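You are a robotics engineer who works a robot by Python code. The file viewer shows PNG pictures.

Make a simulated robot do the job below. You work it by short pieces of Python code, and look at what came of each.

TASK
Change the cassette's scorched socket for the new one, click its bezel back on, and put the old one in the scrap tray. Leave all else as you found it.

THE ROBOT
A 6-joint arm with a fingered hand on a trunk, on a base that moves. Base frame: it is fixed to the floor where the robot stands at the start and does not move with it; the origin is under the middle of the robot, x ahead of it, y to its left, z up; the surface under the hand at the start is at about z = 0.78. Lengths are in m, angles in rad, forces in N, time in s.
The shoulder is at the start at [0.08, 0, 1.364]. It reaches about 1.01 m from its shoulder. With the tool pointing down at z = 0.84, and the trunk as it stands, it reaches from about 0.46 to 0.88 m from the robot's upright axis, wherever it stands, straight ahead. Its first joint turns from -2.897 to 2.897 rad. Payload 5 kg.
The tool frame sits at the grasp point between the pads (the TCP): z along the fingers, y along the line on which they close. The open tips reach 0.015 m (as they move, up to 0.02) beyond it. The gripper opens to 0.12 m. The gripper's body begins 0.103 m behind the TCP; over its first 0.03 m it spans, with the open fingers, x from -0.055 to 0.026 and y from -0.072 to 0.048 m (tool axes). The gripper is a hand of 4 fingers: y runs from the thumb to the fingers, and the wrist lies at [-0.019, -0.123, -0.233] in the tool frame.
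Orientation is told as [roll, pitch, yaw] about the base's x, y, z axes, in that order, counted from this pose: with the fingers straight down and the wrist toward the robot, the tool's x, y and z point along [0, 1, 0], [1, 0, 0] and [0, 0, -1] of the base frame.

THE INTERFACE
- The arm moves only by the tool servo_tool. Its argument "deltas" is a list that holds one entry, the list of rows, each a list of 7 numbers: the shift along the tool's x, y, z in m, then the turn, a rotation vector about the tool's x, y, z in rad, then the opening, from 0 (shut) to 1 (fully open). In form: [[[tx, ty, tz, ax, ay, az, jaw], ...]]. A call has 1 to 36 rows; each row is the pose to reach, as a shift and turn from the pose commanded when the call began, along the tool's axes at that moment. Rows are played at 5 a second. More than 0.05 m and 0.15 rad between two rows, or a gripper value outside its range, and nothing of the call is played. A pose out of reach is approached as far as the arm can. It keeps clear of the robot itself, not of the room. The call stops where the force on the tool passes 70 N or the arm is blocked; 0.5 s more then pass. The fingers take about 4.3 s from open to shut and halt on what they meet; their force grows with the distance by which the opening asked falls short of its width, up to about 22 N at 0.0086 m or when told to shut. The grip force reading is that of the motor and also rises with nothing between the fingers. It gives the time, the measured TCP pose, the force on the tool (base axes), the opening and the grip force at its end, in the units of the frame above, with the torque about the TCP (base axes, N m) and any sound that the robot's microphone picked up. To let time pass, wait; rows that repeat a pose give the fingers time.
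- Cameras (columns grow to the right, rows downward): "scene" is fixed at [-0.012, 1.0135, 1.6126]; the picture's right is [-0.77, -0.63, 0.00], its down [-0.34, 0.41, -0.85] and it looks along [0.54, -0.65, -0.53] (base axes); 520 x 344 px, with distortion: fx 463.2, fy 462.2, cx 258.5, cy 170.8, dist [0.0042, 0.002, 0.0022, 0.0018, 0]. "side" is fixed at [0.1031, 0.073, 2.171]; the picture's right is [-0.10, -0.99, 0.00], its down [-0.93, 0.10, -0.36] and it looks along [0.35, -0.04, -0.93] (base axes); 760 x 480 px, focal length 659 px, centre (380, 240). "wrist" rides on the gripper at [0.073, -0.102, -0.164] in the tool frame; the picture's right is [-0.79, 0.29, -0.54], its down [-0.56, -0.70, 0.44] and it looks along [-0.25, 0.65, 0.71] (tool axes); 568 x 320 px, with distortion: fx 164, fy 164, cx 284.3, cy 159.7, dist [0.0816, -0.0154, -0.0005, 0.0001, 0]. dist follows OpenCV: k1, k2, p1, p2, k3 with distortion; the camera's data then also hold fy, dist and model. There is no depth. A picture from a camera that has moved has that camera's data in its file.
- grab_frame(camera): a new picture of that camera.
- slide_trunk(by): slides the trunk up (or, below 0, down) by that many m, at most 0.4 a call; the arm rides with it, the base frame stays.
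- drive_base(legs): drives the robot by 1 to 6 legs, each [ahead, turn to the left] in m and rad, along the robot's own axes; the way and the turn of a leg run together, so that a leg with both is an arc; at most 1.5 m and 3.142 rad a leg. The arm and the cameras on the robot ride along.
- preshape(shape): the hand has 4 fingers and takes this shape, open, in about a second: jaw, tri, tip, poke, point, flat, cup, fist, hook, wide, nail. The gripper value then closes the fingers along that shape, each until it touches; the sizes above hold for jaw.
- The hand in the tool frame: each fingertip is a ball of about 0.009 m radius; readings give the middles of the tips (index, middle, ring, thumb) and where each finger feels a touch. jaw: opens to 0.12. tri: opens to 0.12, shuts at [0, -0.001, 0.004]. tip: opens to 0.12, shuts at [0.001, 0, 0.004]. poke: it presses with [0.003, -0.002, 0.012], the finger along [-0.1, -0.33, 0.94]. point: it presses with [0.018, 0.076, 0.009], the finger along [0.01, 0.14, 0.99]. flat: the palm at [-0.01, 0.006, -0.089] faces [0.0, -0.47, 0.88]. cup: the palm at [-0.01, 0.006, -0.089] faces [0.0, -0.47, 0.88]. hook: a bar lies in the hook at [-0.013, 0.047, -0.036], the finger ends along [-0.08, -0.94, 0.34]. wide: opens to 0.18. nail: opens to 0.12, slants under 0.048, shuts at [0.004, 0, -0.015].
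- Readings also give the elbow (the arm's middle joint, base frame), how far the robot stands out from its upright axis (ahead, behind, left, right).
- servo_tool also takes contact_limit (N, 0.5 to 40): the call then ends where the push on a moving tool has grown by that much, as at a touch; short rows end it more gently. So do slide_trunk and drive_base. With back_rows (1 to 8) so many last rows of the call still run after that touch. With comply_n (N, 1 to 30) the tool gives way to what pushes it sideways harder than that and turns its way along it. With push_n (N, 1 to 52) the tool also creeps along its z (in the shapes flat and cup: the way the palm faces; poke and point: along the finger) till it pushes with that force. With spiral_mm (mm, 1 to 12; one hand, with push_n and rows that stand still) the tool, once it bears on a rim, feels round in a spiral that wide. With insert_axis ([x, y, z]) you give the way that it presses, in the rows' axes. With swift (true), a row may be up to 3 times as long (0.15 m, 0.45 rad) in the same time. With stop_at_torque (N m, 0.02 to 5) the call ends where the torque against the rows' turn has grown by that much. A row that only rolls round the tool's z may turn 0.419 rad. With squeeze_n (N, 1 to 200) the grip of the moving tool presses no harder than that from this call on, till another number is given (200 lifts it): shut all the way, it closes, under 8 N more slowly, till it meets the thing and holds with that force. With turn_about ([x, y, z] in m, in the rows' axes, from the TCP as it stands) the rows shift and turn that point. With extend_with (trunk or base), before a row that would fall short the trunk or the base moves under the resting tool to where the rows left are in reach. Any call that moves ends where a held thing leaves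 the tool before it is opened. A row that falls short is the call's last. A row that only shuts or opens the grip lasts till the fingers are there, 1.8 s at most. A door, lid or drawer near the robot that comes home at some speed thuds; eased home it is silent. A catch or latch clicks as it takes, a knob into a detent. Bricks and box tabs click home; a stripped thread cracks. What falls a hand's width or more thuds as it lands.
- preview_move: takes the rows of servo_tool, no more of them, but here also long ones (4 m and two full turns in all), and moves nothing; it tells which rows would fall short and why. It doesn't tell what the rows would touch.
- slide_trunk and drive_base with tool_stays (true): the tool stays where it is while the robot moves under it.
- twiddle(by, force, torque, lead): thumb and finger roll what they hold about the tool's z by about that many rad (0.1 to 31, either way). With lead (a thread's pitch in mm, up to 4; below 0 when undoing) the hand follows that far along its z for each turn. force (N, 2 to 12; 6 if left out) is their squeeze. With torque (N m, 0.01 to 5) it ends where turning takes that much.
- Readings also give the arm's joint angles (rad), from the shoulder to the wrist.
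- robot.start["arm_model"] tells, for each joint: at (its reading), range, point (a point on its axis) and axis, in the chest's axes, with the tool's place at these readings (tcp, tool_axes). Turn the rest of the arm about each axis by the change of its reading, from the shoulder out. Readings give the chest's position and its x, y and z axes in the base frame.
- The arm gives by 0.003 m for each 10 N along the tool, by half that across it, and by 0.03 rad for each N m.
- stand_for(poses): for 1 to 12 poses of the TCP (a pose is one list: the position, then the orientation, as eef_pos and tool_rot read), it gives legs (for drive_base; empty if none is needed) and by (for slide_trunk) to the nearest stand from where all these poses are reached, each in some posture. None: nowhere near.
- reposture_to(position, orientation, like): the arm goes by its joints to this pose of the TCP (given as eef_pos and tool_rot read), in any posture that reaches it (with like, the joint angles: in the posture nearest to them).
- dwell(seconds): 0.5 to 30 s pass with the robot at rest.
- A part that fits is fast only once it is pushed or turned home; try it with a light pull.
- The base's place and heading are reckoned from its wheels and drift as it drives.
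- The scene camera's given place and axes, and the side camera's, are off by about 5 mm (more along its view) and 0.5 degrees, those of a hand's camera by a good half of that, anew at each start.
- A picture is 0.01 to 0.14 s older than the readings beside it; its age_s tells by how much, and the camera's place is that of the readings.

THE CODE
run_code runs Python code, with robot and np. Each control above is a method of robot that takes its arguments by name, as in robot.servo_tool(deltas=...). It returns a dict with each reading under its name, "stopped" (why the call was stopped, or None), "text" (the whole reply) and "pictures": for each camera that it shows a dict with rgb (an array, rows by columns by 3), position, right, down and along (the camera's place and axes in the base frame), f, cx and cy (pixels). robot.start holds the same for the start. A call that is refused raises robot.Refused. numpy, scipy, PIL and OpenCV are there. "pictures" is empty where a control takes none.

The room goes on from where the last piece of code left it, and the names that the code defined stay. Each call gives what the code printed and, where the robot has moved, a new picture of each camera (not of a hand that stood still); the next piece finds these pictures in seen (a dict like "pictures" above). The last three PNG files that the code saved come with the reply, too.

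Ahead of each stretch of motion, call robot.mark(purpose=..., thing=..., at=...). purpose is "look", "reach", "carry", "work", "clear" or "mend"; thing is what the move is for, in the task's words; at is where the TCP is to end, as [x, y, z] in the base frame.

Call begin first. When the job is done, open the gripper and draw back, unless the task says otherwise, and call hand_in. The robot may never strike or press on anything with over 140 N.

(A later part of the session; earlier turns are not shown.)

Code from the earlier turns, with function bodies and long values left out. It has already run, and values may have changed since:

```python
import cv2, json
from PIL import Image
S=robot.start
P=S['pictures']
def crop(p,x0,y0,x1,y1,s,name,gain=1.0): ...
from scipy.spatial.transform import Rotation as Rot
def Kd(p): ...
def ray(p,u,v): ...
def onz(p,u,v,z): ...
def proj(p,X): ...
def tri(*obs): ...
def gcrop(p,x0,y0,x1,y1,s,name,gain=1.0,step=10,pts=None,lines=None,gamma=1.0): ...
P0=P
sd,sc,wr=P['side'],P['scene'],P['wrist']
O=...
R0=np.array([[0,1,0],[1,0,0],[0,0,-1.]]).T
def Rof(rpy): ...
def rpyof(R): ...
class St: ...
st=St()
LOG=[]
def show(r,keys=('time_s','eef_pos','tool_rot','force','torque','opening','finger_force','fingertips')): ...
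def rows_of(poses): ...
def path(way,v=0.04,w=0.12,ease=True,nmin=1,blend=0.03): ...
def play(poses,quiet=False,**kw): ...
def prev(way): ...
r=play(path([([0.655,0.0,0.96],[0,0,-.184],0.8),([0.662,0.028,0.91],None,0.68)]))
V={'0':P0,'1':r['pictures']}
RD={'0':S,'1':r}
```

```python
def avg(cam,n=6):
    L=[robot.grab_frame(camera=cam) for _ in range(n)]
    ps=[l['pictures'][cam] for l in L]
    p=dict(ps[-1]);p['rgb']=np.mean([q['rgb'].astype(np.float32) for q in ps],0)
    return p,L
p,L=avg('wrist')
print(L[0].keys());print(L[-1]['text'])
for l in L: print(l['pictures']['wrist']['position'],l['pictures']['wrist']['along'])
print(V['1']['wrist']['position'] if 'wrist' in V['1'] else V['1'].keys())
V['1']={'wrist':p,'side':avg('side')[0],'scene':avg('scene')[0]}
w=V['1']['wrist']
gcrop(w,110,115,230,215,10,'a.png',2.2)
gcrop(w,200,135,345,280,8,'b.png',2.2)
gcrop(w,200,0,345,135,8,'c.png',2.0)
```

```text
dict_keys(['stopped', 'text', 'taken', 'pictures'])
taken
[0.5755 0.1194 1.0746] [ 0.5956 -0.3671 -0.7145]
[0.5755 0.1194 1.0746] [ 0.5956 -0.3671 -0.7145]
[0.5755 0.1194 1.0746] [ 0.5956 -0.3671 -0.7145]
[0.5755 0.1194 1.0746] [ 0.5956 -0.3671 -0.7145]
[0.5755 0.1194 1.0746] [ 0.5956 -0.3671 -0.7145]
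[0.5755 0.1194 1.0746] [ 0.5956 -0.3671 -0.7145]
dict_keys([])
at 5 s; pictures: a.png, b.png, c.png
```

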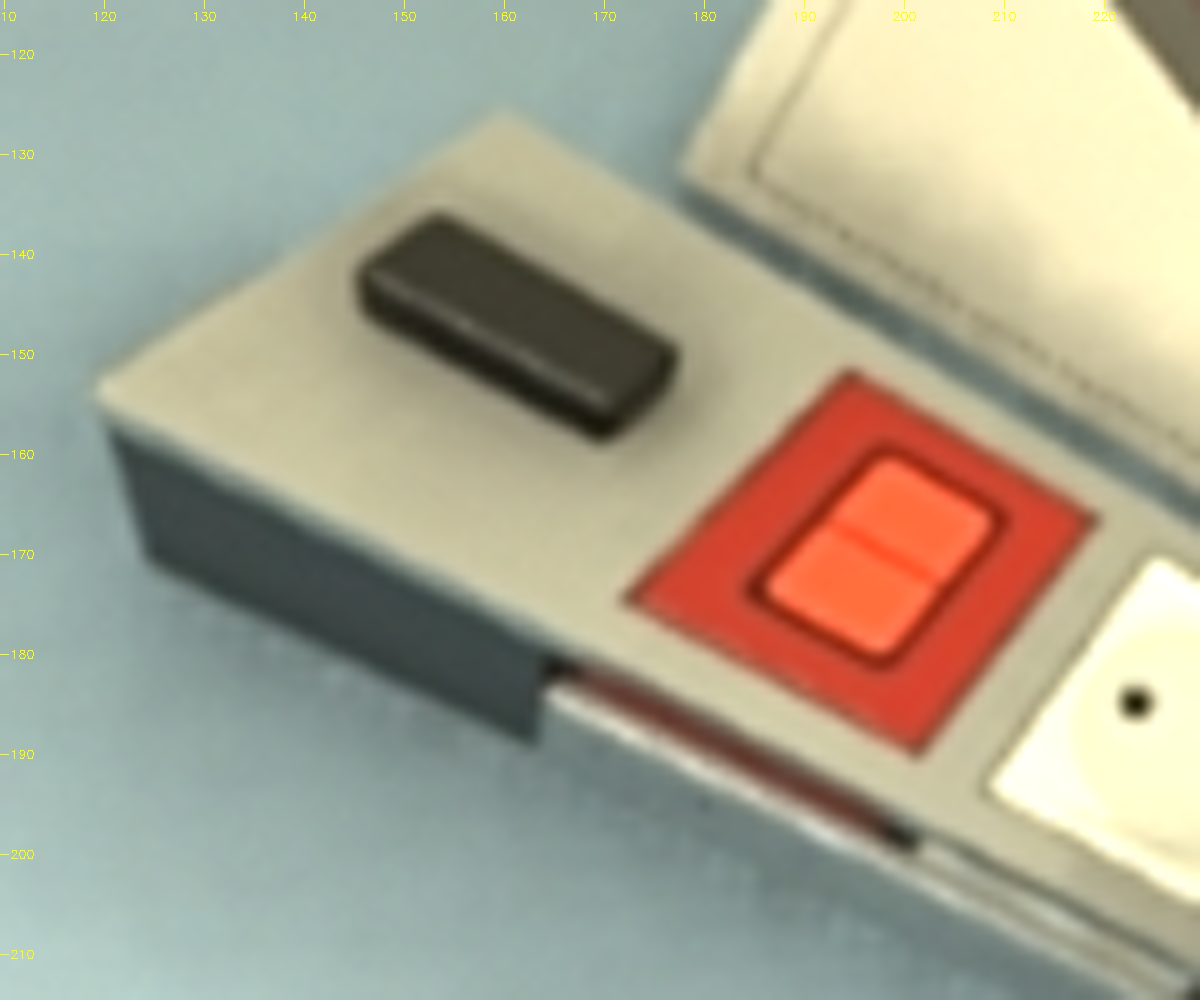

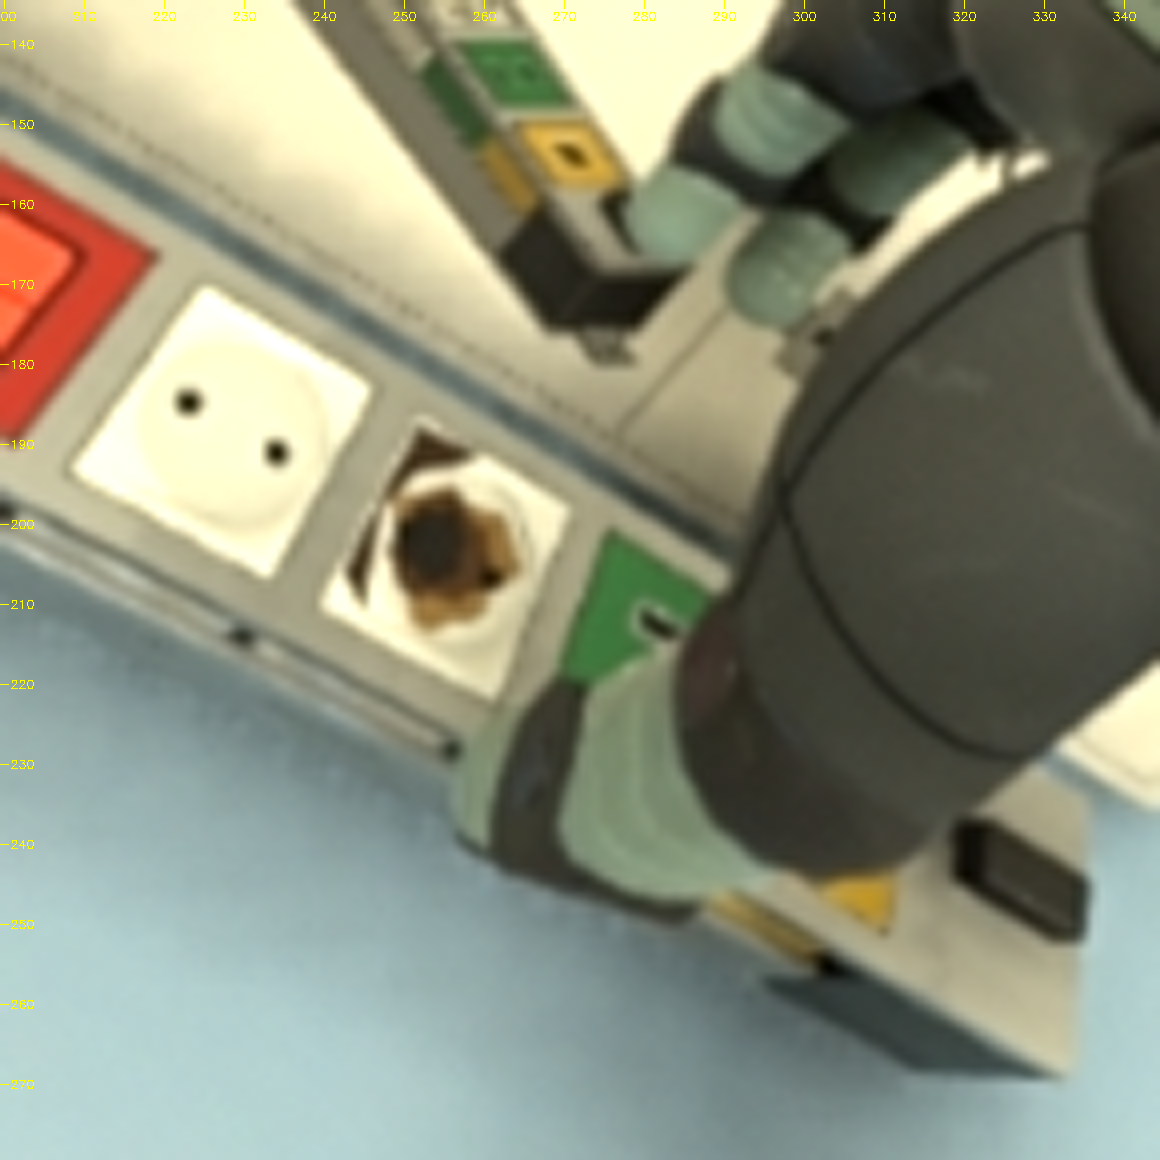

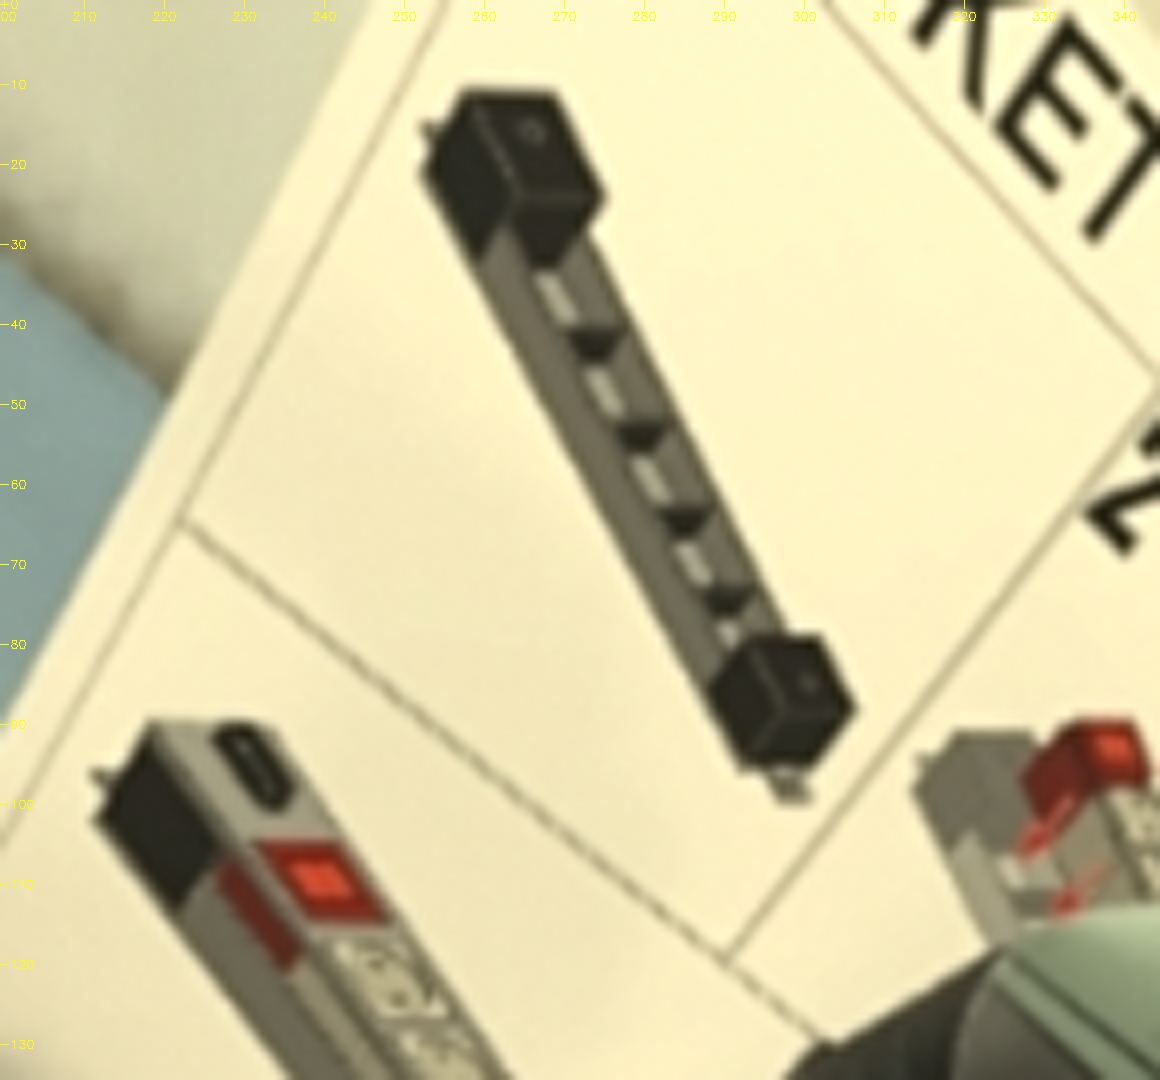

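```python
from scipy.optimize import least_squares
def corr(p,c):
    q=dict(p);R=np.array([p['right'],p['down'],p['along']]).T
    U,_,Vt=np.linalg.svd(R);R=U@Vt
    q['position']=np.array(p['position'])+R@c[:3]
    R=R@Rot.from_rotvec(c[3:6]).as_matrix()
    q['right'],q['down'],q['along']=R.T
    return q
def Rz(a): return Rot.from_euler('z',a).as_matrix()
# cassette frame: a = away from robot, b = to the left, z absolute
par=dict(cx=.665,cy=.026,yaw=-.184,zt=.78,zb=.83,L=.174,W=.029,wa=.022,wb=.02,pit=.05,hole=.0095,th=.004)
pri={}
for c,(a,b) in dict(wrist=(.003,.005),side=(.006,.009),scene=(.006,.009)).items():
    for i in range(6): par[f'{c}{i}']=0.;pri[f'{c}{i}']=(0,a if i<3 else b)
pri['zt']=(.78,.005);pri['th']=(.004,.002)
def cam(q,v,c):
    p=corr(V[v][c],np.array([q[f'{c}{i}'] for i in range(6)]))
    if c=='wrist' and f'e{v}_0' in q: p=corr(p,np.array([q[f'e{v}_{i}'] for i in range(6)]))
    return p
def addview(v):
    for i in range(6): par[f'e{v}_{i}']=0.;pri[f'e{v}_{i}']=(0,.0003 if i<3 else .001)
addview('0');addview('1')
def C(q,a,b,z): 
    c,s=np.cos(q['yaw']),np.sin(q['yaw']);return np.array([q['cx']+c*a-s*b,q['cy']+s*a+c*b,z])
bz=lambda sa,sb:(lambda q:C(q,sa*q['W'],sb*q['L'],q['zb']))
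ft=lambda sa,sb:(lambda q:C(q,sa*q['W'],sb*q['L'],q['zt']))
win=lambda k,sa,sb:(lambda q:C(q,sa*q['wa'],k*q['pit']+sb*q['wb'],q['zb']))
hol=lambda k,sb:(lambda q:C(q,0,k*q['pit']+sb*q['hole'],q['zb']+.0005))
def free(n,X):
    for i in range(3): par[f'{n}{i}']=X[i]
    return lambda q:np.array([q[f'{n}{i}'] for i in range(3)])
def tip(v,i):
    r=RD[v];X=np.array(r['eef_pos'])+Rof(r['tool_rot'])@np.array(r['fingertips'][i]);return lambda q:X
OBS=[]
def ob(f,*L,s=.5):
    for v,c,u,w_ in L: OBS.append((f,v,c,u,w_,s))
ob(bz(1,1),('0','side',296.8,195.3),('0','scene',242.8,197.8),('1','wrist',160,125.2))
ob(bz(-1,1),('0','side',294,219.3),('0','scene',255.8,206.3),('1','wrist',118.5,153.3))
ob(bz(1,-1),('0','side',454.4,206),('0','wrist',91.3,115.7),('1','wrist',335.7,234.3))
ob(bz(-1,-1),('0','side',453.3,230.8),('0','scene',338,164.3),('0','wrist',34,133.5),('1','wrist',333.6,268.8))
ob(ft(-1,1),('0','side',296.5,228),('0','scene',255.9,219.6),('1','wrist',124,170.5),s=.8)
ob(ft(-1,-1),('0','side',451,238.4),('0','scene',337,176.5),('0','wrist',50,150.8),('1','wrist',313.5,268.2),s=.8)
ob(win(2,1,1),('1','wrist',194.4,151.2),('0','side',320.8,199.6));ob(win(2,1,-1),('1','wrist',219.7,166.4),('0','side',339.3,201))
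ob(win(2,-1,1),('1','wrist',171.7,174.6),('0','side',318.7,218.3));ob(win(2,-1,-1),('1','wrist',201.4,190.4),('0','side',337.2,219.7))
ob(win(1,1,1),('1','wrist',225,169.5));ob(win(1,1,-1),('1','wrist',246.6,182.6));ob(win(1,-1,1),('1','wrist',207.7,193.5));ob(win(1,-1,-1),('1','wrist',233.5,207.2))
ob(win(0,1,1),('1','wrist',251.4,185.6));ob(win(0,1,-1),('1','wrist',271.2,198));ob(win(0,-1,1),('1','wrist',239,210.3));ob(win(0,-1,-1),('1','wrist',261.8,222.4))
ob(win(-1,1,1),('1','wrist',275.3,200.3));ob(win(-1,1,-1),('0','wrist',14.5,63.2))
ob(win(-2,1,1),('0','wrist',21,68));ob(win(-2,1,-1),('0','wrist',48.7,89.5),('0','side',429.6,207.2));ob(win(-2,-1,-1),('1','wrist',310.4,251.3),('0','side',428.5,226.3))
ob(hol(1,1),('0','side',347.4,211.4),('0','scene',278.8,186.9),('1','wrist',223.1,184.8),s=.3)
ob(hol(1,-1),('0','side',356,211.8),('0','scene',283.5,184.6),('1','wrist',234.1,191.1),s=.3)
ob(hol(-2,0),('0','side',419.6,215.9),('0','scene',315.8,167.9),('0','wrist',11.3,83.2))
for n in ['nh1','nh2','cardTL','cardTR','cardBL','cardBR']:
    f=free(n,tri(*O[n])[0])
    ob(f,*[('0',{id(sd):'side',id(sc):'scene',id(wr):'wrist'}[id(p)],u,v) for p,u,v in O[n]],s=.3 if n[0]=='n' else .8)
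    if n=='cardBL': ob(f,('1','wrist',177.5,132),s=.8)
ob(tip('1',0),('1','wrist',283.9,161.4),s=.8);ob(tip('1',1),('1','wrist',296.2,169.5),s=.8)
ob(tip('0',0),('0','wrist',289.7,152.7),s=.8);ob(tip('0',1),('0','wrist',300.3,161),s=.8)
def solve(par,extra=None,fix=()):
    K=[k for k in par if k not in fix]
    def res(x,full=False):
        q=dict(par);q.update(zip(K,x));cs={};out=[]
        for f,v,c,u,w_,s in OBS:
            if (v,c) not in cs: cs[v,c]=cam(q,v,c)
            out+=list((proj(cs[v,c],f(q))[0]-[u,w_])/s)
        if full: return np.array(out).reshape(-1,2)
        if extra: out+=list(extra(q))
        out+=[(q[k]-m)/s for k,(m,s) in pri.items()]
        return np.array(out)
    o=least_squares(res,[par[k] for k in K],x_scale=1e-3,loss='soft_l1',f_scale=1.5,max_nfev=30)
    sd_=np.sqrt(np.diag(np.linalg.pinv(o.jac.T@o.jac)))
    q=dict(par);q.update(zip(K,o.x))
    return q,dict(zip(K,sd_)),res(o.x,True)
Q,SD,e=solve(par)
def pq(Q,SD): print('; '.join(f'{k} {Q[k]:.4f}±{SD[k]:.4f}' for k in SD if not k.startswith('e')))
pq(Q,SD);print(np.sqrt((e**2).mean()));print(e[-4:]);print([(i,OBS[i][1:5],e[i]) for i in range(len(e)) if abs(e[i]).max()>1.5])
```

```text
cx 0.6685±0.0016; cy 0.0269±0.0012; yaw -0.1773±0.0021; zt 0.7806±0.0020; zb 0.8294±0.0018; L 0.1750±0.0004; W 0.0293±0.0002; wa 0.0224±0.0002; wb 0.0204±0.0002; pit 0.0500±0.0002; hole 0.0095±0.0003; th 0.0040±0.0020; wrist0 -0.0001±0.0010; wrist1 0.0021±0.0012; wrist2 -0.0008±0.0025; wrist3 -0.0048±0.0042; wrist4 0.0056±0.0033; wrist5 -0.0032±0.0019; side0 0.0002±0.0053; side1 0.0015±0.0054; side2 0.0039±0.0039; side3 -0.0035±0.0038; side4 0.0000±0.0037; side5 -0.0004±0.0026; scene0 -0.0012±0.0050; scene1 -0.0027±0.0052; scene2 0.0018±0.0048; scene3 -0.0003±0.0038; scene4 -0.0033±0.0036; scene5 0.0043±0.0043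; nh10 0.6691±0.0021; nh11 0.4036±0.0015; nh12 0.8248±0.0027; nh20 0.6545±0.0021; nh21 0.4160±0.0016; nh22 0.8251±0.0027; cardTL0 0.9085±0.0033; cardTL1 0.1567±0.0020; cardTL2 1.0420±0.0036; cardTR0 0.8347±0.0026; cardTR1 -0.2558±0.0015; cardTR2 1.0436±0.0021; cardBL0 0.7625±0.0029; cardBL1 0.1837±0.0016; cardBL2 0.7807±0.0042; cardBR0 0.6891±0.0026; cardBR1 -0.2310±0.0018; cardBR2 0.7820±0.0048
0.5016516127667345
[[ 0.3132 -0.0581]
 [-0.5403 -0.5878]
 [-0.0529  0.6892]
 [ 0.2674  0.1391]]
[]
at 5 s; pictures: none, as the robot has not moved
```

```python
par.update(Q)
def zat(p,X,u,v):
    o=least_squares(lambda z:proj(p,[X[0],X[1],z[0]])[0]-[u,v],[X[2]]);return round(o.x[0],4),o.fun
w0=cam(Q,'0','wrist');w1=cam(Q,'1','wrist');s0=cam(Q,'0','side');c0=cam(Q,'0','scene')
def rect(p,o,ex,ey,nx,ny,name=None,gain=2):
    g=np.mgrid[0:ny,0:nx];X=o+g[1][...,None]*ex+g[0][...,None]*ey
    uv=proj(p,X.reshape(-1,3)).reshape(ny,nx,2).astype(np.float32)
    im=cv2.remap(p['rgb'].astype(np.float32),uv[...,0],uv[...,1],cv2.INTER_CUBIC)
    if name: Image.fromarray(np.clip(im*gain,0,255).astype(np.uint8)).save(name)
    return im
ea=Rz(Q['yaw'])[:,0];eb=Rz(Q['yaw'])[:,1];ez=np.array([0,0,1.])
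im=rect(w0,C(Q,-.02,-Q['L'],Q['zb']+.006),ea*.001,-ez*.0005,40,30).mean(1)
print(np.c_[6-np.arange(30)*.5,im].round(1))
A=rect(c0,C(Q,-Q['W'],.19,Q['zb']+.02),-eb*.0003,-ez*.0003,1266,270)
B=rect(w1,C(Q,-Q['W'],.19,Q['zb']+.02),-eb*.0003,-ez*.0003,1266,270)
D=rect(s0,C(Q,-Q['W'],.19,Q['zb']+.02),-eb*.0003,-ez*.0003,1266,270)
Image.fromarray(np.clip(np.vstack([A*2.3,B*2,D*1.5]),0,255).astype(np.uint8)).save('a.png')
gcrop(V['1']['side'],180,214,226,258,22,'b.png',1.4,step=5)
gcrop(V['1']['scene'],190,234,226,272,24,'c.png',2.3,step=5)
```

```text
[[ 6.  82.  79.6 65.7]
 [ 5.5 82.4 80.  66.3]
 [ 5.  82.8 80.5 67. ]
 [ 4.5 83.2 81.1 67.7]
 [ 4.  83.5 81.5 68.4]
 [ 3.5 83.4 81.8 69. ]
 [ 3.  82.9 81.7 69.3]
 [ 2.5 81.8 81.  69.3]
 [ 2.  79.9 79.7 68.6]
 [ 1.5 77.2 77.6 67.4]
 [ 1.  73.9 75.  65.6]
 [ 0.5 70.2 71.9 63.5]
 [ 0.  66.3 68.6 61.2]
 [-0.5 62.7 65.7 59.1]
 [-1.  59.6 63.2 57.5]
 [-1.5 57.2 61.4 56.4]
 [-2.  55.5 60.2 55.7]
 [-2.5 54.4 59.4 55.4]
 [-3.  53.4 58.7 55.2]
 [-3.5 52.2 57.7 54.5]
 [-4.  50.4 55.9 53. ]
 [-4.5 47.6 53.  50.3]
 [-5.  43.9 49.1 46.6]
 [-5.5 39.4 44.3 42. ]
 [-6.  34.4 38.9 36.8]
 [-6.5 29.4 33.6 31.6]
 [-7.  24.6 28.4 26.6]
 [-7.5 20.4 23.8 22.2]
 [-8.  17.3 20.4 18.8]
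 [-8.5 15.2 18.  16.5]]
at 5 s; pictures: a.png, b.png, c.png
```

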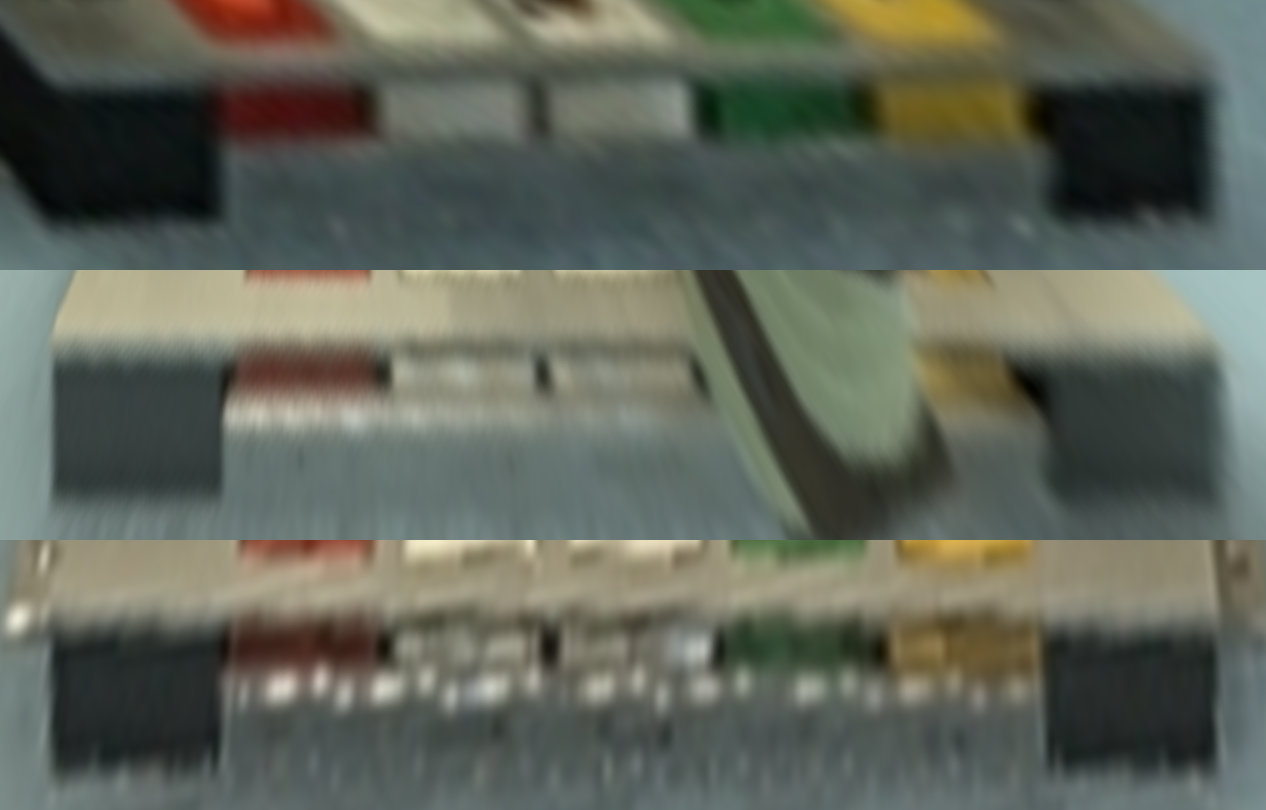

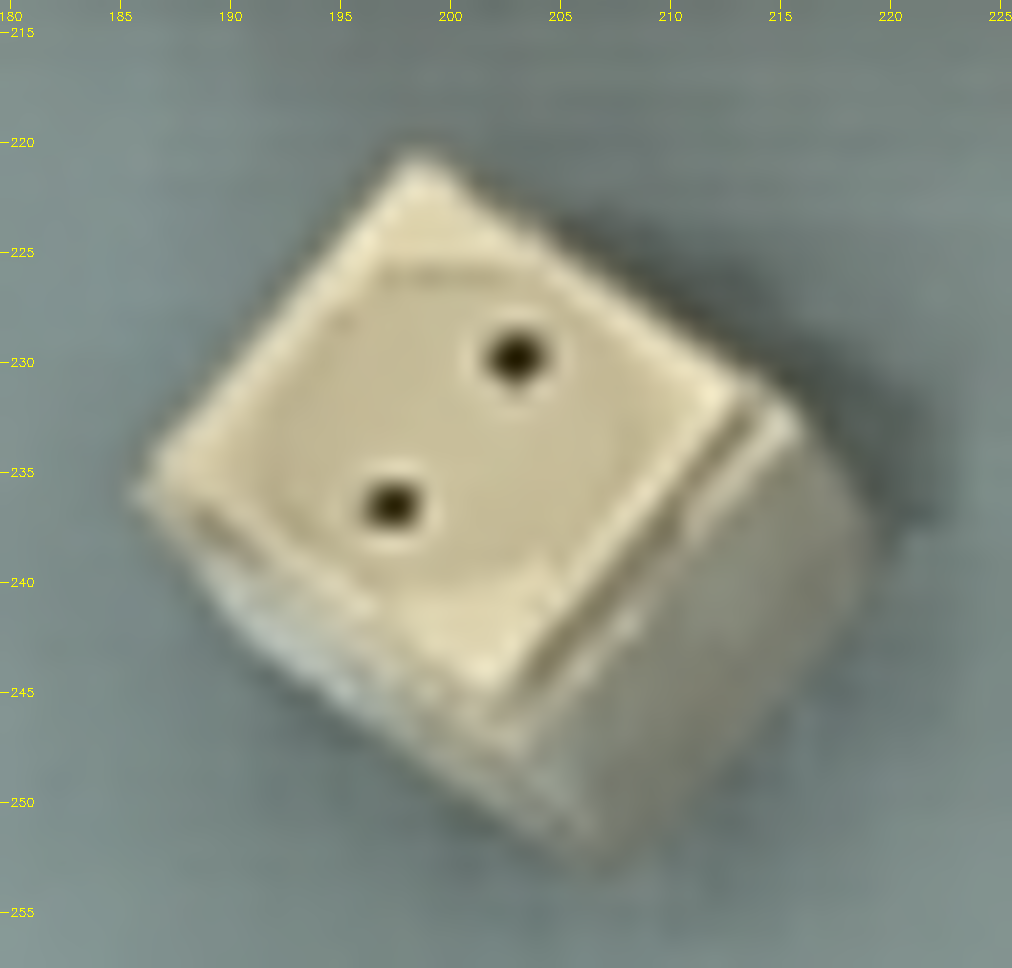

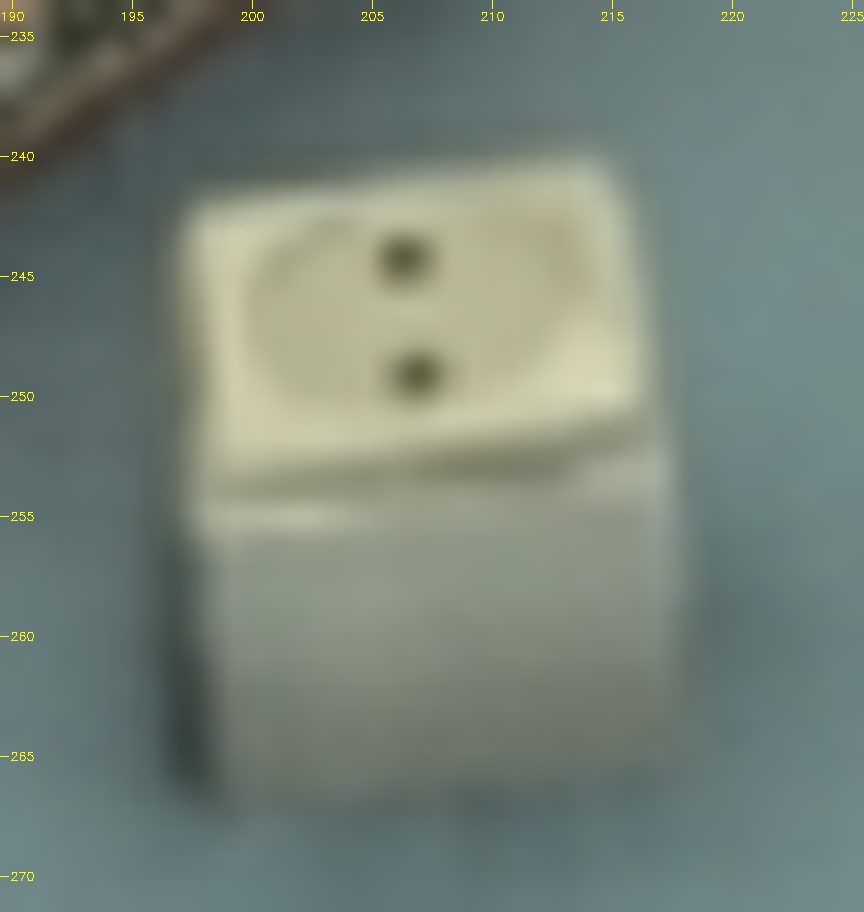

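```python
def sync():
    r=st.last;st.p=np.array(r['eef_pos']);st.R=Rof(r['tool_rot'])
def snap(v,cams=('wrist','side','scene')):
    V[v]={c:avg(c,5)[0] for c in cams};RD[v]=st.last
sync()
r=play(path([([0.6685,0.0269,0.87],[0,0,-.177],0.64),([0.6685,0.0269,0.8305],None,0.62)],v=.025,blend=.02))
snap('2')
w=V['2']['wrist']
gcrop(w,40,50,200,200,7,'a.png',2.)
gcrop(w,190,130,370,290,7,'b.png',2.)
gcrop(V['2']['scene'],255,130,335,210,12,'c.png',2.5)
```

```text
time_s: 6.7
eef_pos: [0.6696, 0.0255, 0.8301]
tool_rot: [-0.001, 0.002, -0.181]
force: [0.6, -0.5, -0.1]
torque: [-0.01, 0.0, -0.01]
opening: 0.0741
finger_force: 0.0
shape: tri
fingertips: [[0.0104, 0.0457, 0.0041], [-0.0111, 0.0467, 0.0048], [-0.0337, -0.0083, -0.065], [-0.0002, -0.048, 0.0028]]
joints allow a turn about the tool's z of: [2.269, -2.443]
cmd [0.6685 0.0269 0.8305] [ 0.     0.    -0.177]
at 7 s; pictures: scene, wrist, side, a.png, b.png, c.png
```

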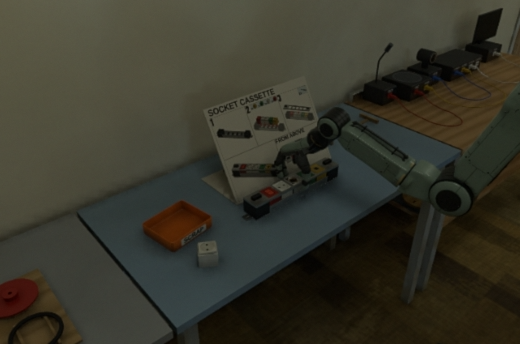

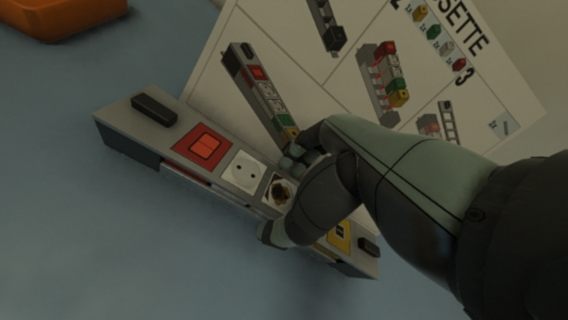

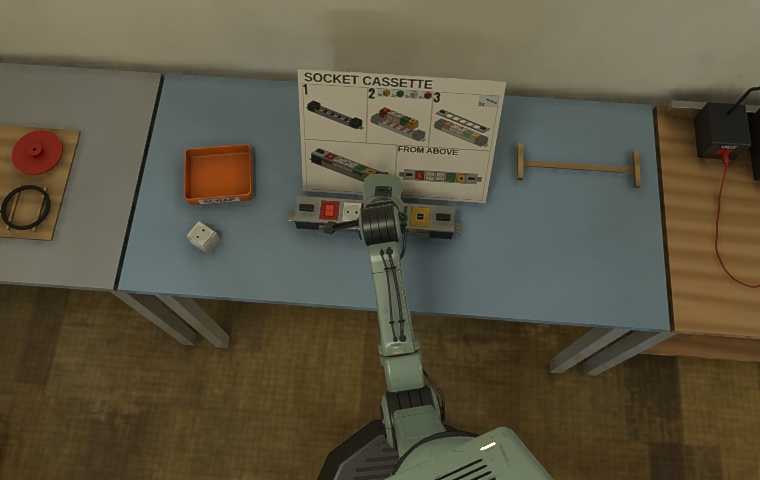

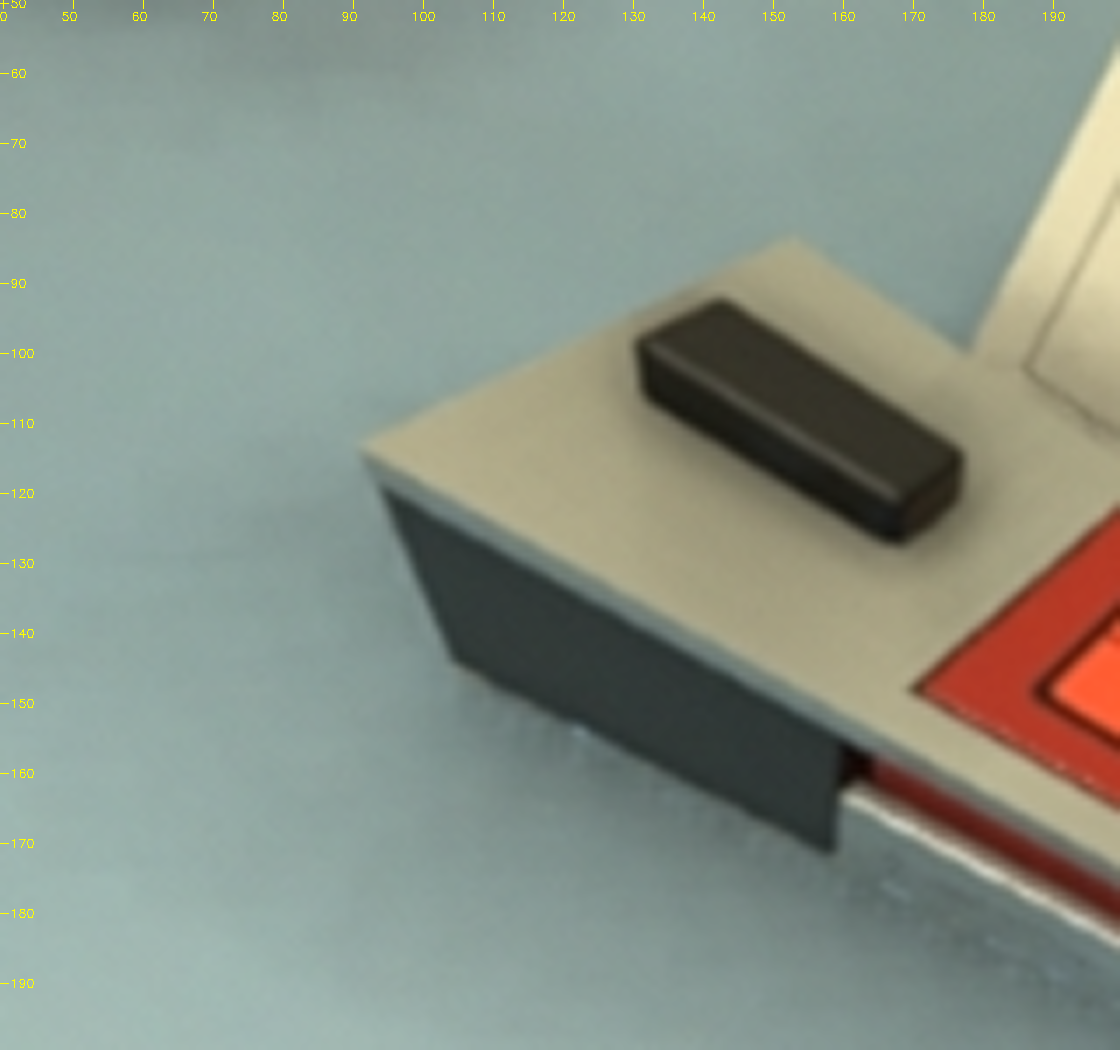

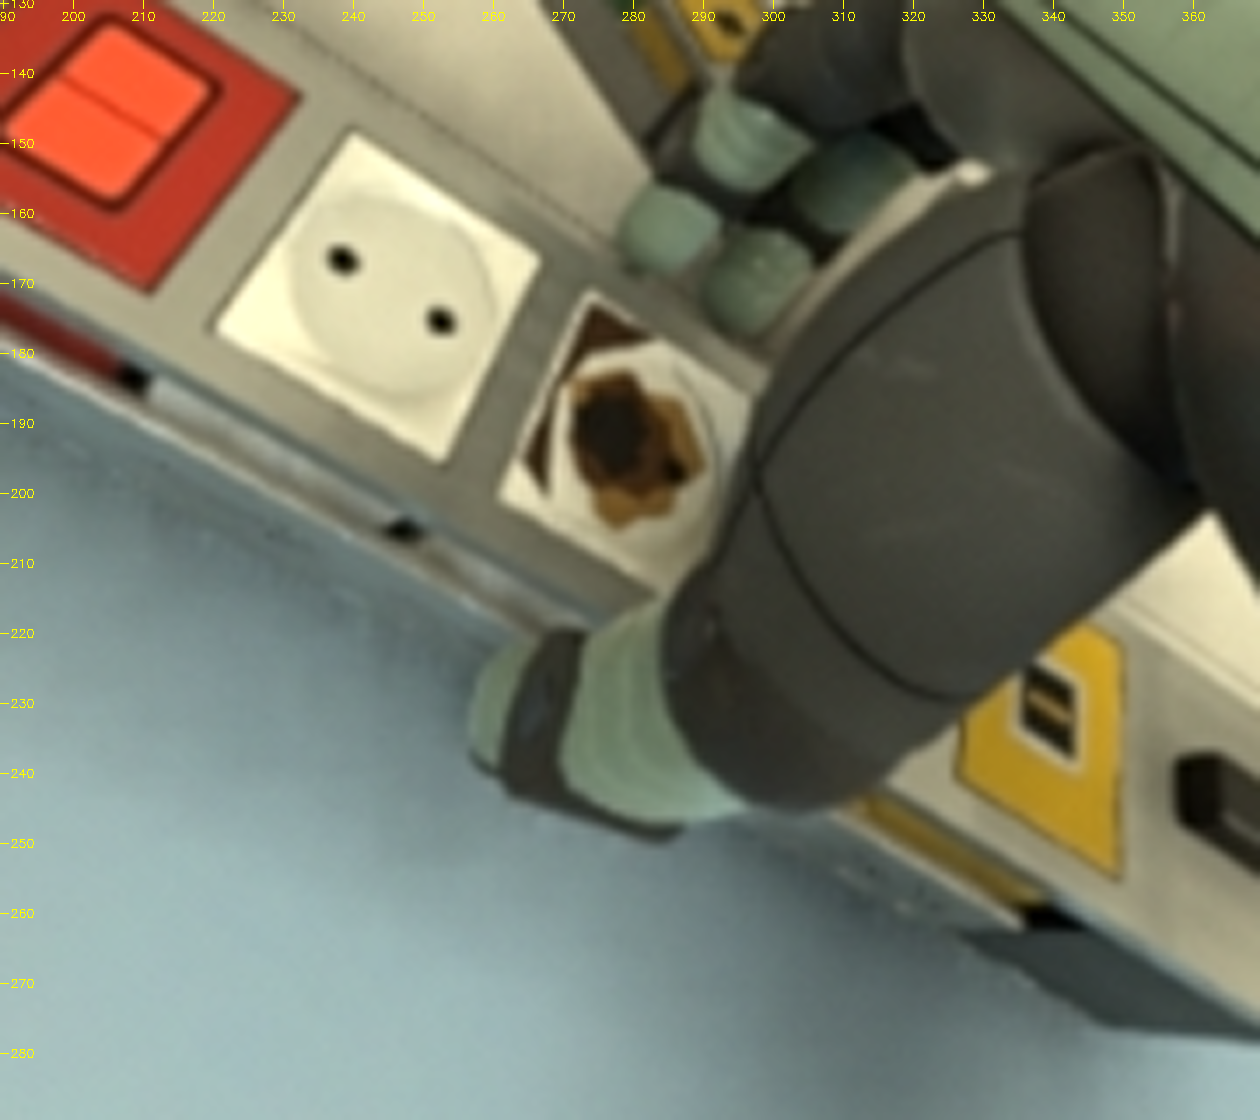

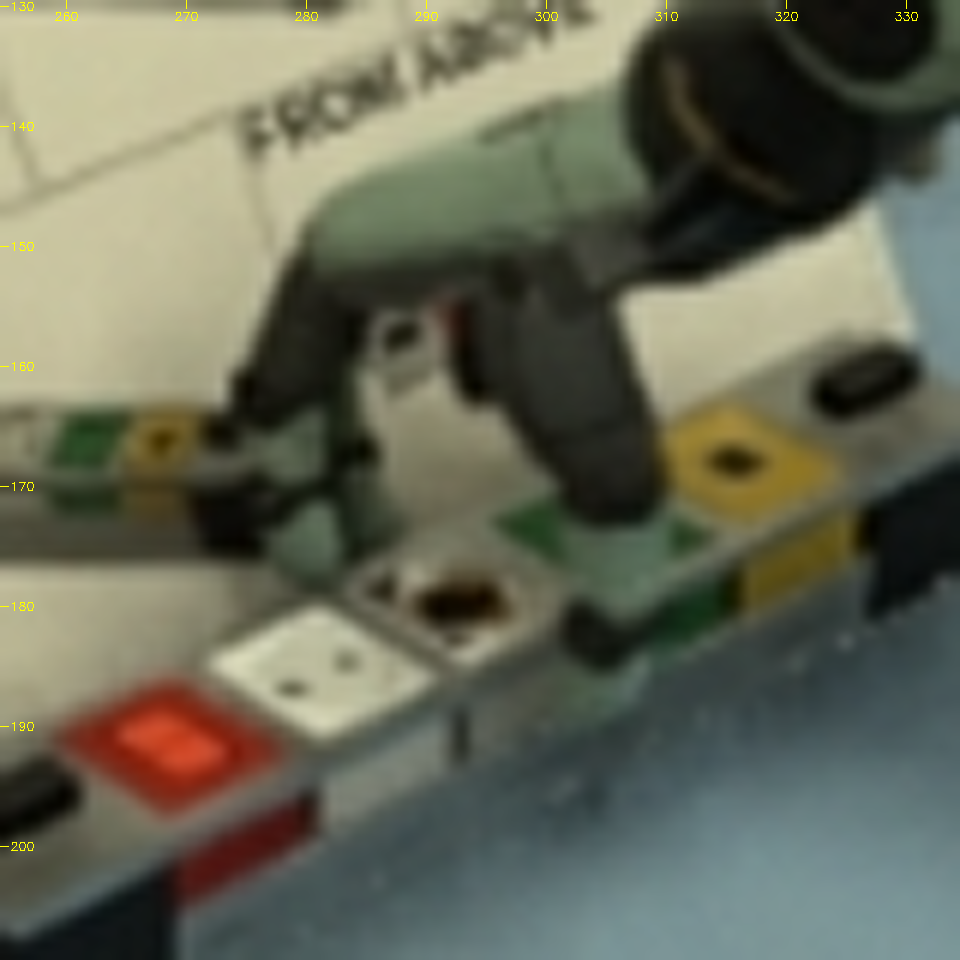

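```python
# true commanded pose (undo the sync)
st.p=np.array([0.6697,0.0258,0.8303]);st.R=Rof([0,0,-.180])
addview('2')
W2=lambda f,u,v,s=.5:ob(f,('2','wrist',u,v),s=s)
W2(bz(1,1),152.8,83);W2(bz(-1,1),90.3,113.2);W2(ft(-1,1),104,144,.8)
W2(lambda q:C(q,-q['W'],q['L'],q['zb']-q['th']),93.3,117.8)
W2(win(2,1,-1),233,143.2);W2(win(2,-1,1),169.3,148);W2(win(2,-1,-1),210.8,171.8)
W2(win(1,1,1),239.7,147.3);W2(win(1,1,-1),267.5,166.6);W2(win(1,-1,1),219.2,176.6);W2(win(1,-1,-1),253,196.2)
W2(win(0,1,1),273.5,170.2);W2(win(0,-1,1),260,200.4)
W2(win(-2,-1,-1),349.8,255.7);W2(win(-2,-1,1),325.8,240.2);W2(win(-2,1,-1),350,222)
W2(hol(1,1),238.5,166.7,.3);W2(hol(1,-1),252.4,175.4,.3)
W2(tip('2',0),283.7,162.7,.8);W2(tip('2',1),295.8,171.3,.8)
Q,SD,e=solve(par);par.update(Q)
pq(Q,SD);print(np.sqrt((e**2).mean()));print(e[-2:]);print([(i,OBS[i][1:5],e[i]) for i in range(len(e)) if abs(e[i]).max()>1.5])
def circ(p,X,rad):
    d=X-p['position'];d/=np.linalg.norm(d);a=np.cross(d,[0,0,1]);a/=np.linalg.norm(a);b=np.cross(d,a)
    t=np.linspace(0,2*np.pi,25)[:,None];return proj(p,X+rad*(np.cos(t)*a+np.sin(t)*b))
def poly(p,pts,close=True,n=12):
    pts=list(pts)+([pts[0]] if close else [])
    return proj(p,np.vstack([np.linspace(a,b,n) for a,b in zip(pts[:-1],pts[1:])]))
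SG=[(1,1),(1,-1),(-1,-1),(-1,1)]
def ovl(p,v): return [poly(p,[bz(*s)(Q) for s in SG])]+[poly(p,[win(k,*s)(Q) for s in SG]) for k in range(-2,3)]+[circ(p,tip(v,i)(Q),.009) for i in (0,1,3)]
p=cam(Q,'2','wrist');gcrop(p,220,140,400,290,7,'a.png',2.,lines=ovl(p,'2'))
p=cam(Q,'2','scene');gcrop(p,255,150,335,210,12,'b.png',2.5,lines=ovl(p,'2'))
```

```text
cx 0.6685±0.0015; cy 0.0270±0.0011; yaw -0.1785±0.0020; zt 0.7809±0.0019; zb 0.8293±0.0017; L 0.1749±0.0004; W 0.0293±0.0002; wa 0.0223±0.0001; wb 0.0205±0.0001; pit 0.0500±0.0002; hole 0.0094±0.0003; th 0.0060±0.0007; wrist0 0.0012±0.0008; wrist1 0.0006±0.0010; wrist2 -0.0004±0.0024; wrist3 -0.0090±0.0036; wrist4 0.0018±0.0024; wrist5 -0.0044±0.0016; side0 0.0002±0.0053; side1 0.0015±0.0054; side2 0.0035±0.0038; side3 -0.0036±0.0038; side4 -0.0001±0.0037; side5 0.0005±0.0025; scene0 -0.0017±0.0050; scene1 -0.0029±0.0053; scene2 0.0016±0.0047; scene3 -0.0005±0.0039; scene4 -0.0030±0.0036; scene5 0.0052±0.0043; nh10 0.6693±0.0020; nh11 0.4039±0.0014; nh12 0.8250±0.0026; nh20 0.6548±0.0020; nh21 0.4162±0.0015; nh22 0.8252±0.0027; cardTL0 0.9087±0.0032; cardTL1 0.1565±0.0020; cardTL2 1.0421±0.0036; cardTR0 0.8348±0.0025; cardTR1 -0.2563±0.0015; cardTR2 1.0431±0.0021; cardBL0 0.7624±0.0028; cardBL1 0.1839±0.0015; cardBL2 0.7807±0.0042; cardBR0 0.6888±0.0025; cardBR1 -0.2310±0.0018; cardBR2 0.7816±0.0048
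0.585812299779887
[[ 0.8292 -0.238 ]
 [ 0.1357 -1.1245]]
[(5, ('1', 'wrist', 118.5, 153.3), array([0.4634, 1.6993])), (86, ('2', 'wrist', 238.5, 166.7), array([ 1.9223, -1.6013])), (87, ('2', 'wrist', 252.4, 175.4), array([ 2.5393, -0.9828]))]
at 7 s; pictures: a.png, b.png
```

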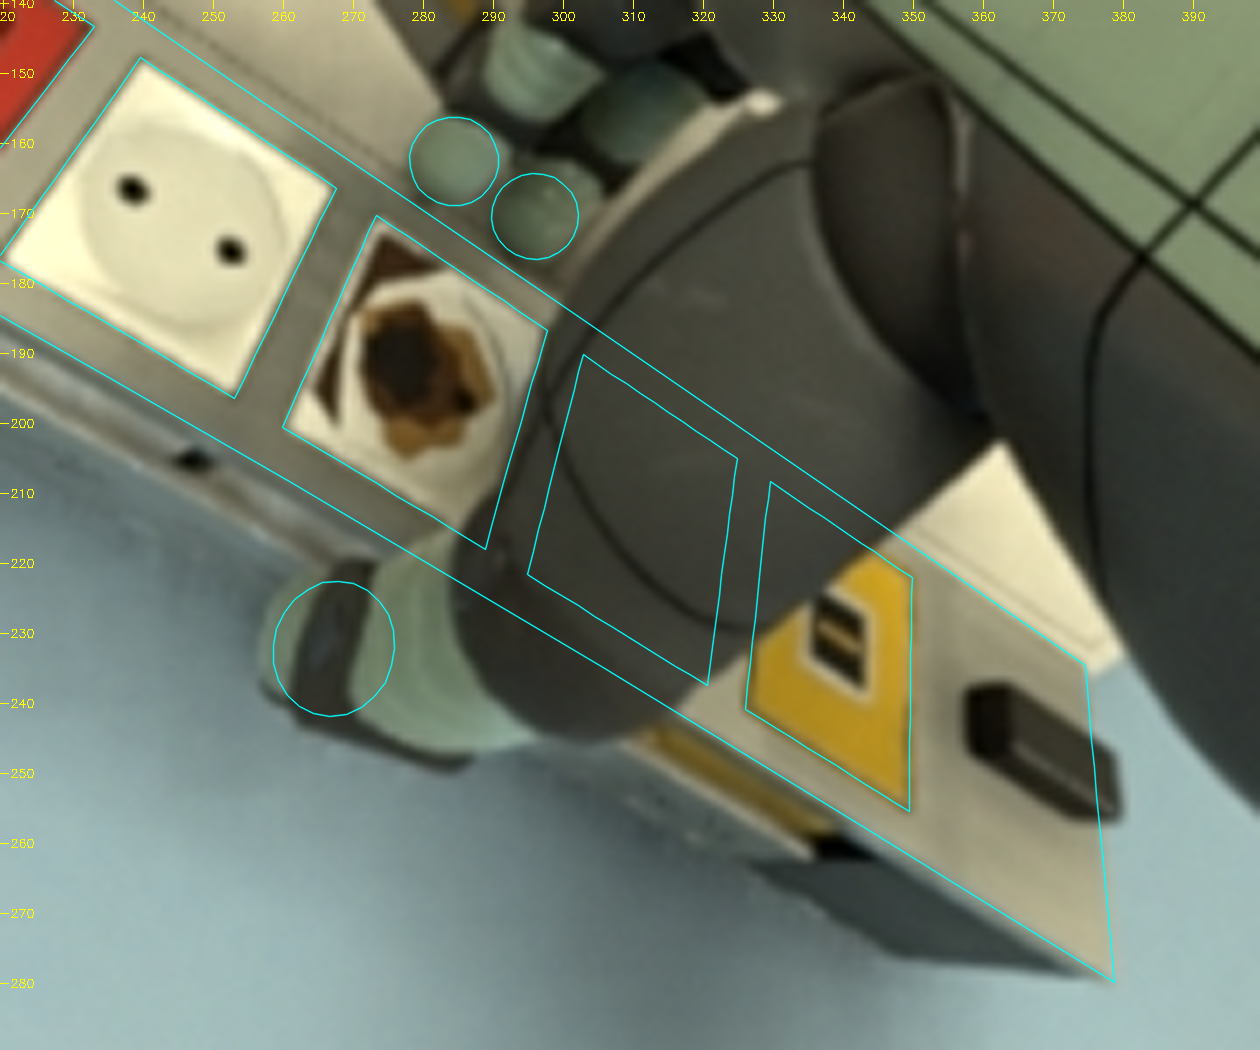

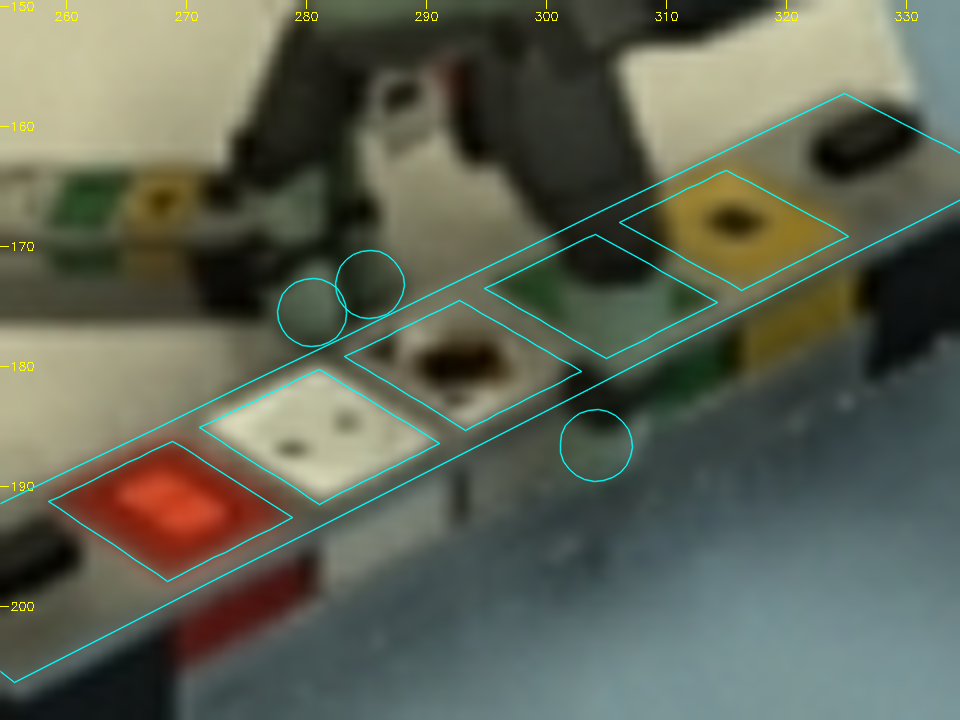

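```python
pc=np.array([0.6686,0.0270,0.8303]);Rc=Rof([0,0,-.179])
r=play([(pc,Rc,0.5),(pc,Rc,0.0),(pc,Rc,0.0)],squeeze_n=18)
snap('3',('wrist',))
```

```text
time_s: 8.6
eef_pos: [0.6673, 0.0269, 0.8305]
tool_rot: [-0.001, 0.002, -0.181]
force: [0.2, -0.5, 0.5]
mean force: [-0.48, -0.27, 0.19]
torque: [-0.01, 0.04, 0.06]
opening: 0.0525
finger_force: 17.8
shape: tri
fingertips: [[0.011, 0.0339, 0.0054], [-0.0108, 0.0346, 0.0049], [-0.0324, -0.0074, -0.074], [-0.0001, -0.038, 0.0046]]
touch: [[0.0108, 0.0287, 0.0041], [-0.0113, 0.0276, 0.0043], -, [-0.0001, -0.0312, 0.0037]]
joints allow a turn about the tool's z of: [2.269, -2.443]
cmd [0.6686 0.027  0.8303] [ 0.     0.    -0.179]
at 9 s; pictures: scene, wrist, side
```

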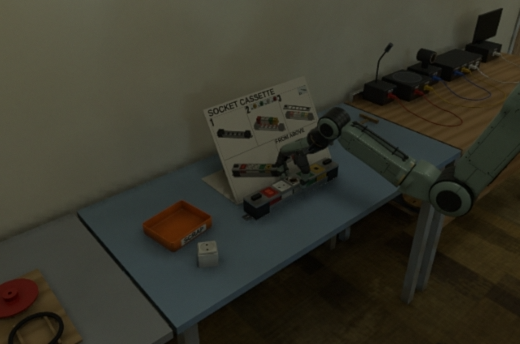

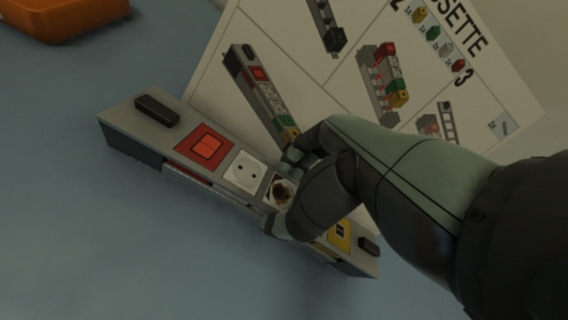

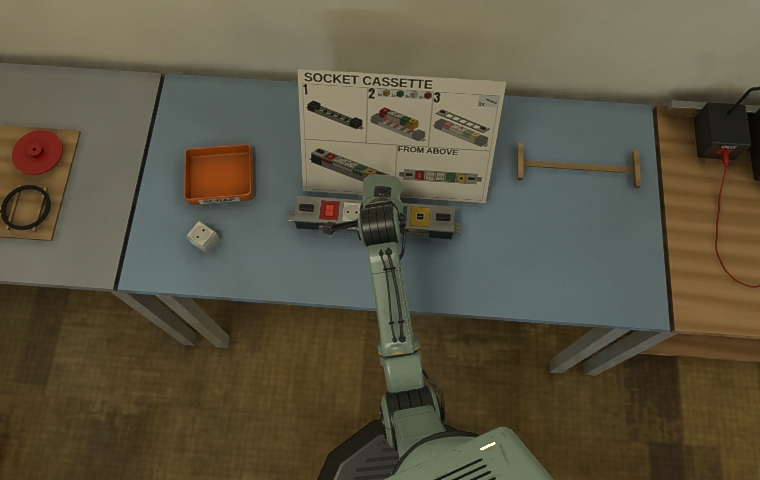

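```python
print(st.last['robot x, y, heading'],st.last['chest position'],RD['2']['chest position'])
robot.mark(purpose="work",thing="bezel",at=[0.668,0.027,0.855])
zs=[.002,.004,.006,.008,.010,.012,.015,.018,.022,.025]
r=play([(pc+[0,0,z],Rc,0.0) for z in zs],contact_limit=28)
snap('4')
gcrop(V['4']['scene'],235,130,345,228,10,'a.png',2.5)
gcrop(V['4']['wrist'],70,60,400,300,4,'b.png',2.)
```

```text
[-0.0001, 0.0019, -0.004] [0.0002, 0.0006, 1.364] [0.0001, 0.0005, 1.364]
time_s: 10.9
eef_pos: [0.669, 0.0273, 0.8554]
tool_rot: [-0.001, 0.0, -0.181]
force: [-0.1, -0.3, -1.7]
torque: [0.0, 0.01, -0.02]
opening: 0.0516
finger_force: 18.0
shape: tri
fingertips: [[0.011, 0.0339, 0.0054], [-0.0108, 0.0346, 0.0049], [-0.033, -0.0056, -0.0781], [-0.0001, -0.038, 0.0046]]
touch: [[0.0111, 0.028, 0.0052], [-0.0107, 0.0288, 0.0041], -, [0.0004, -0.0309, 0.0041]]
joints allow a turn about the tool's z of: [1.571, -2.618]
heard: pop
cmd [0.6686 0.027  0.8553] [ 0.     0.    -0.179]
at 11 s; pictures: scene, wrist, side, a.png, b.png
```

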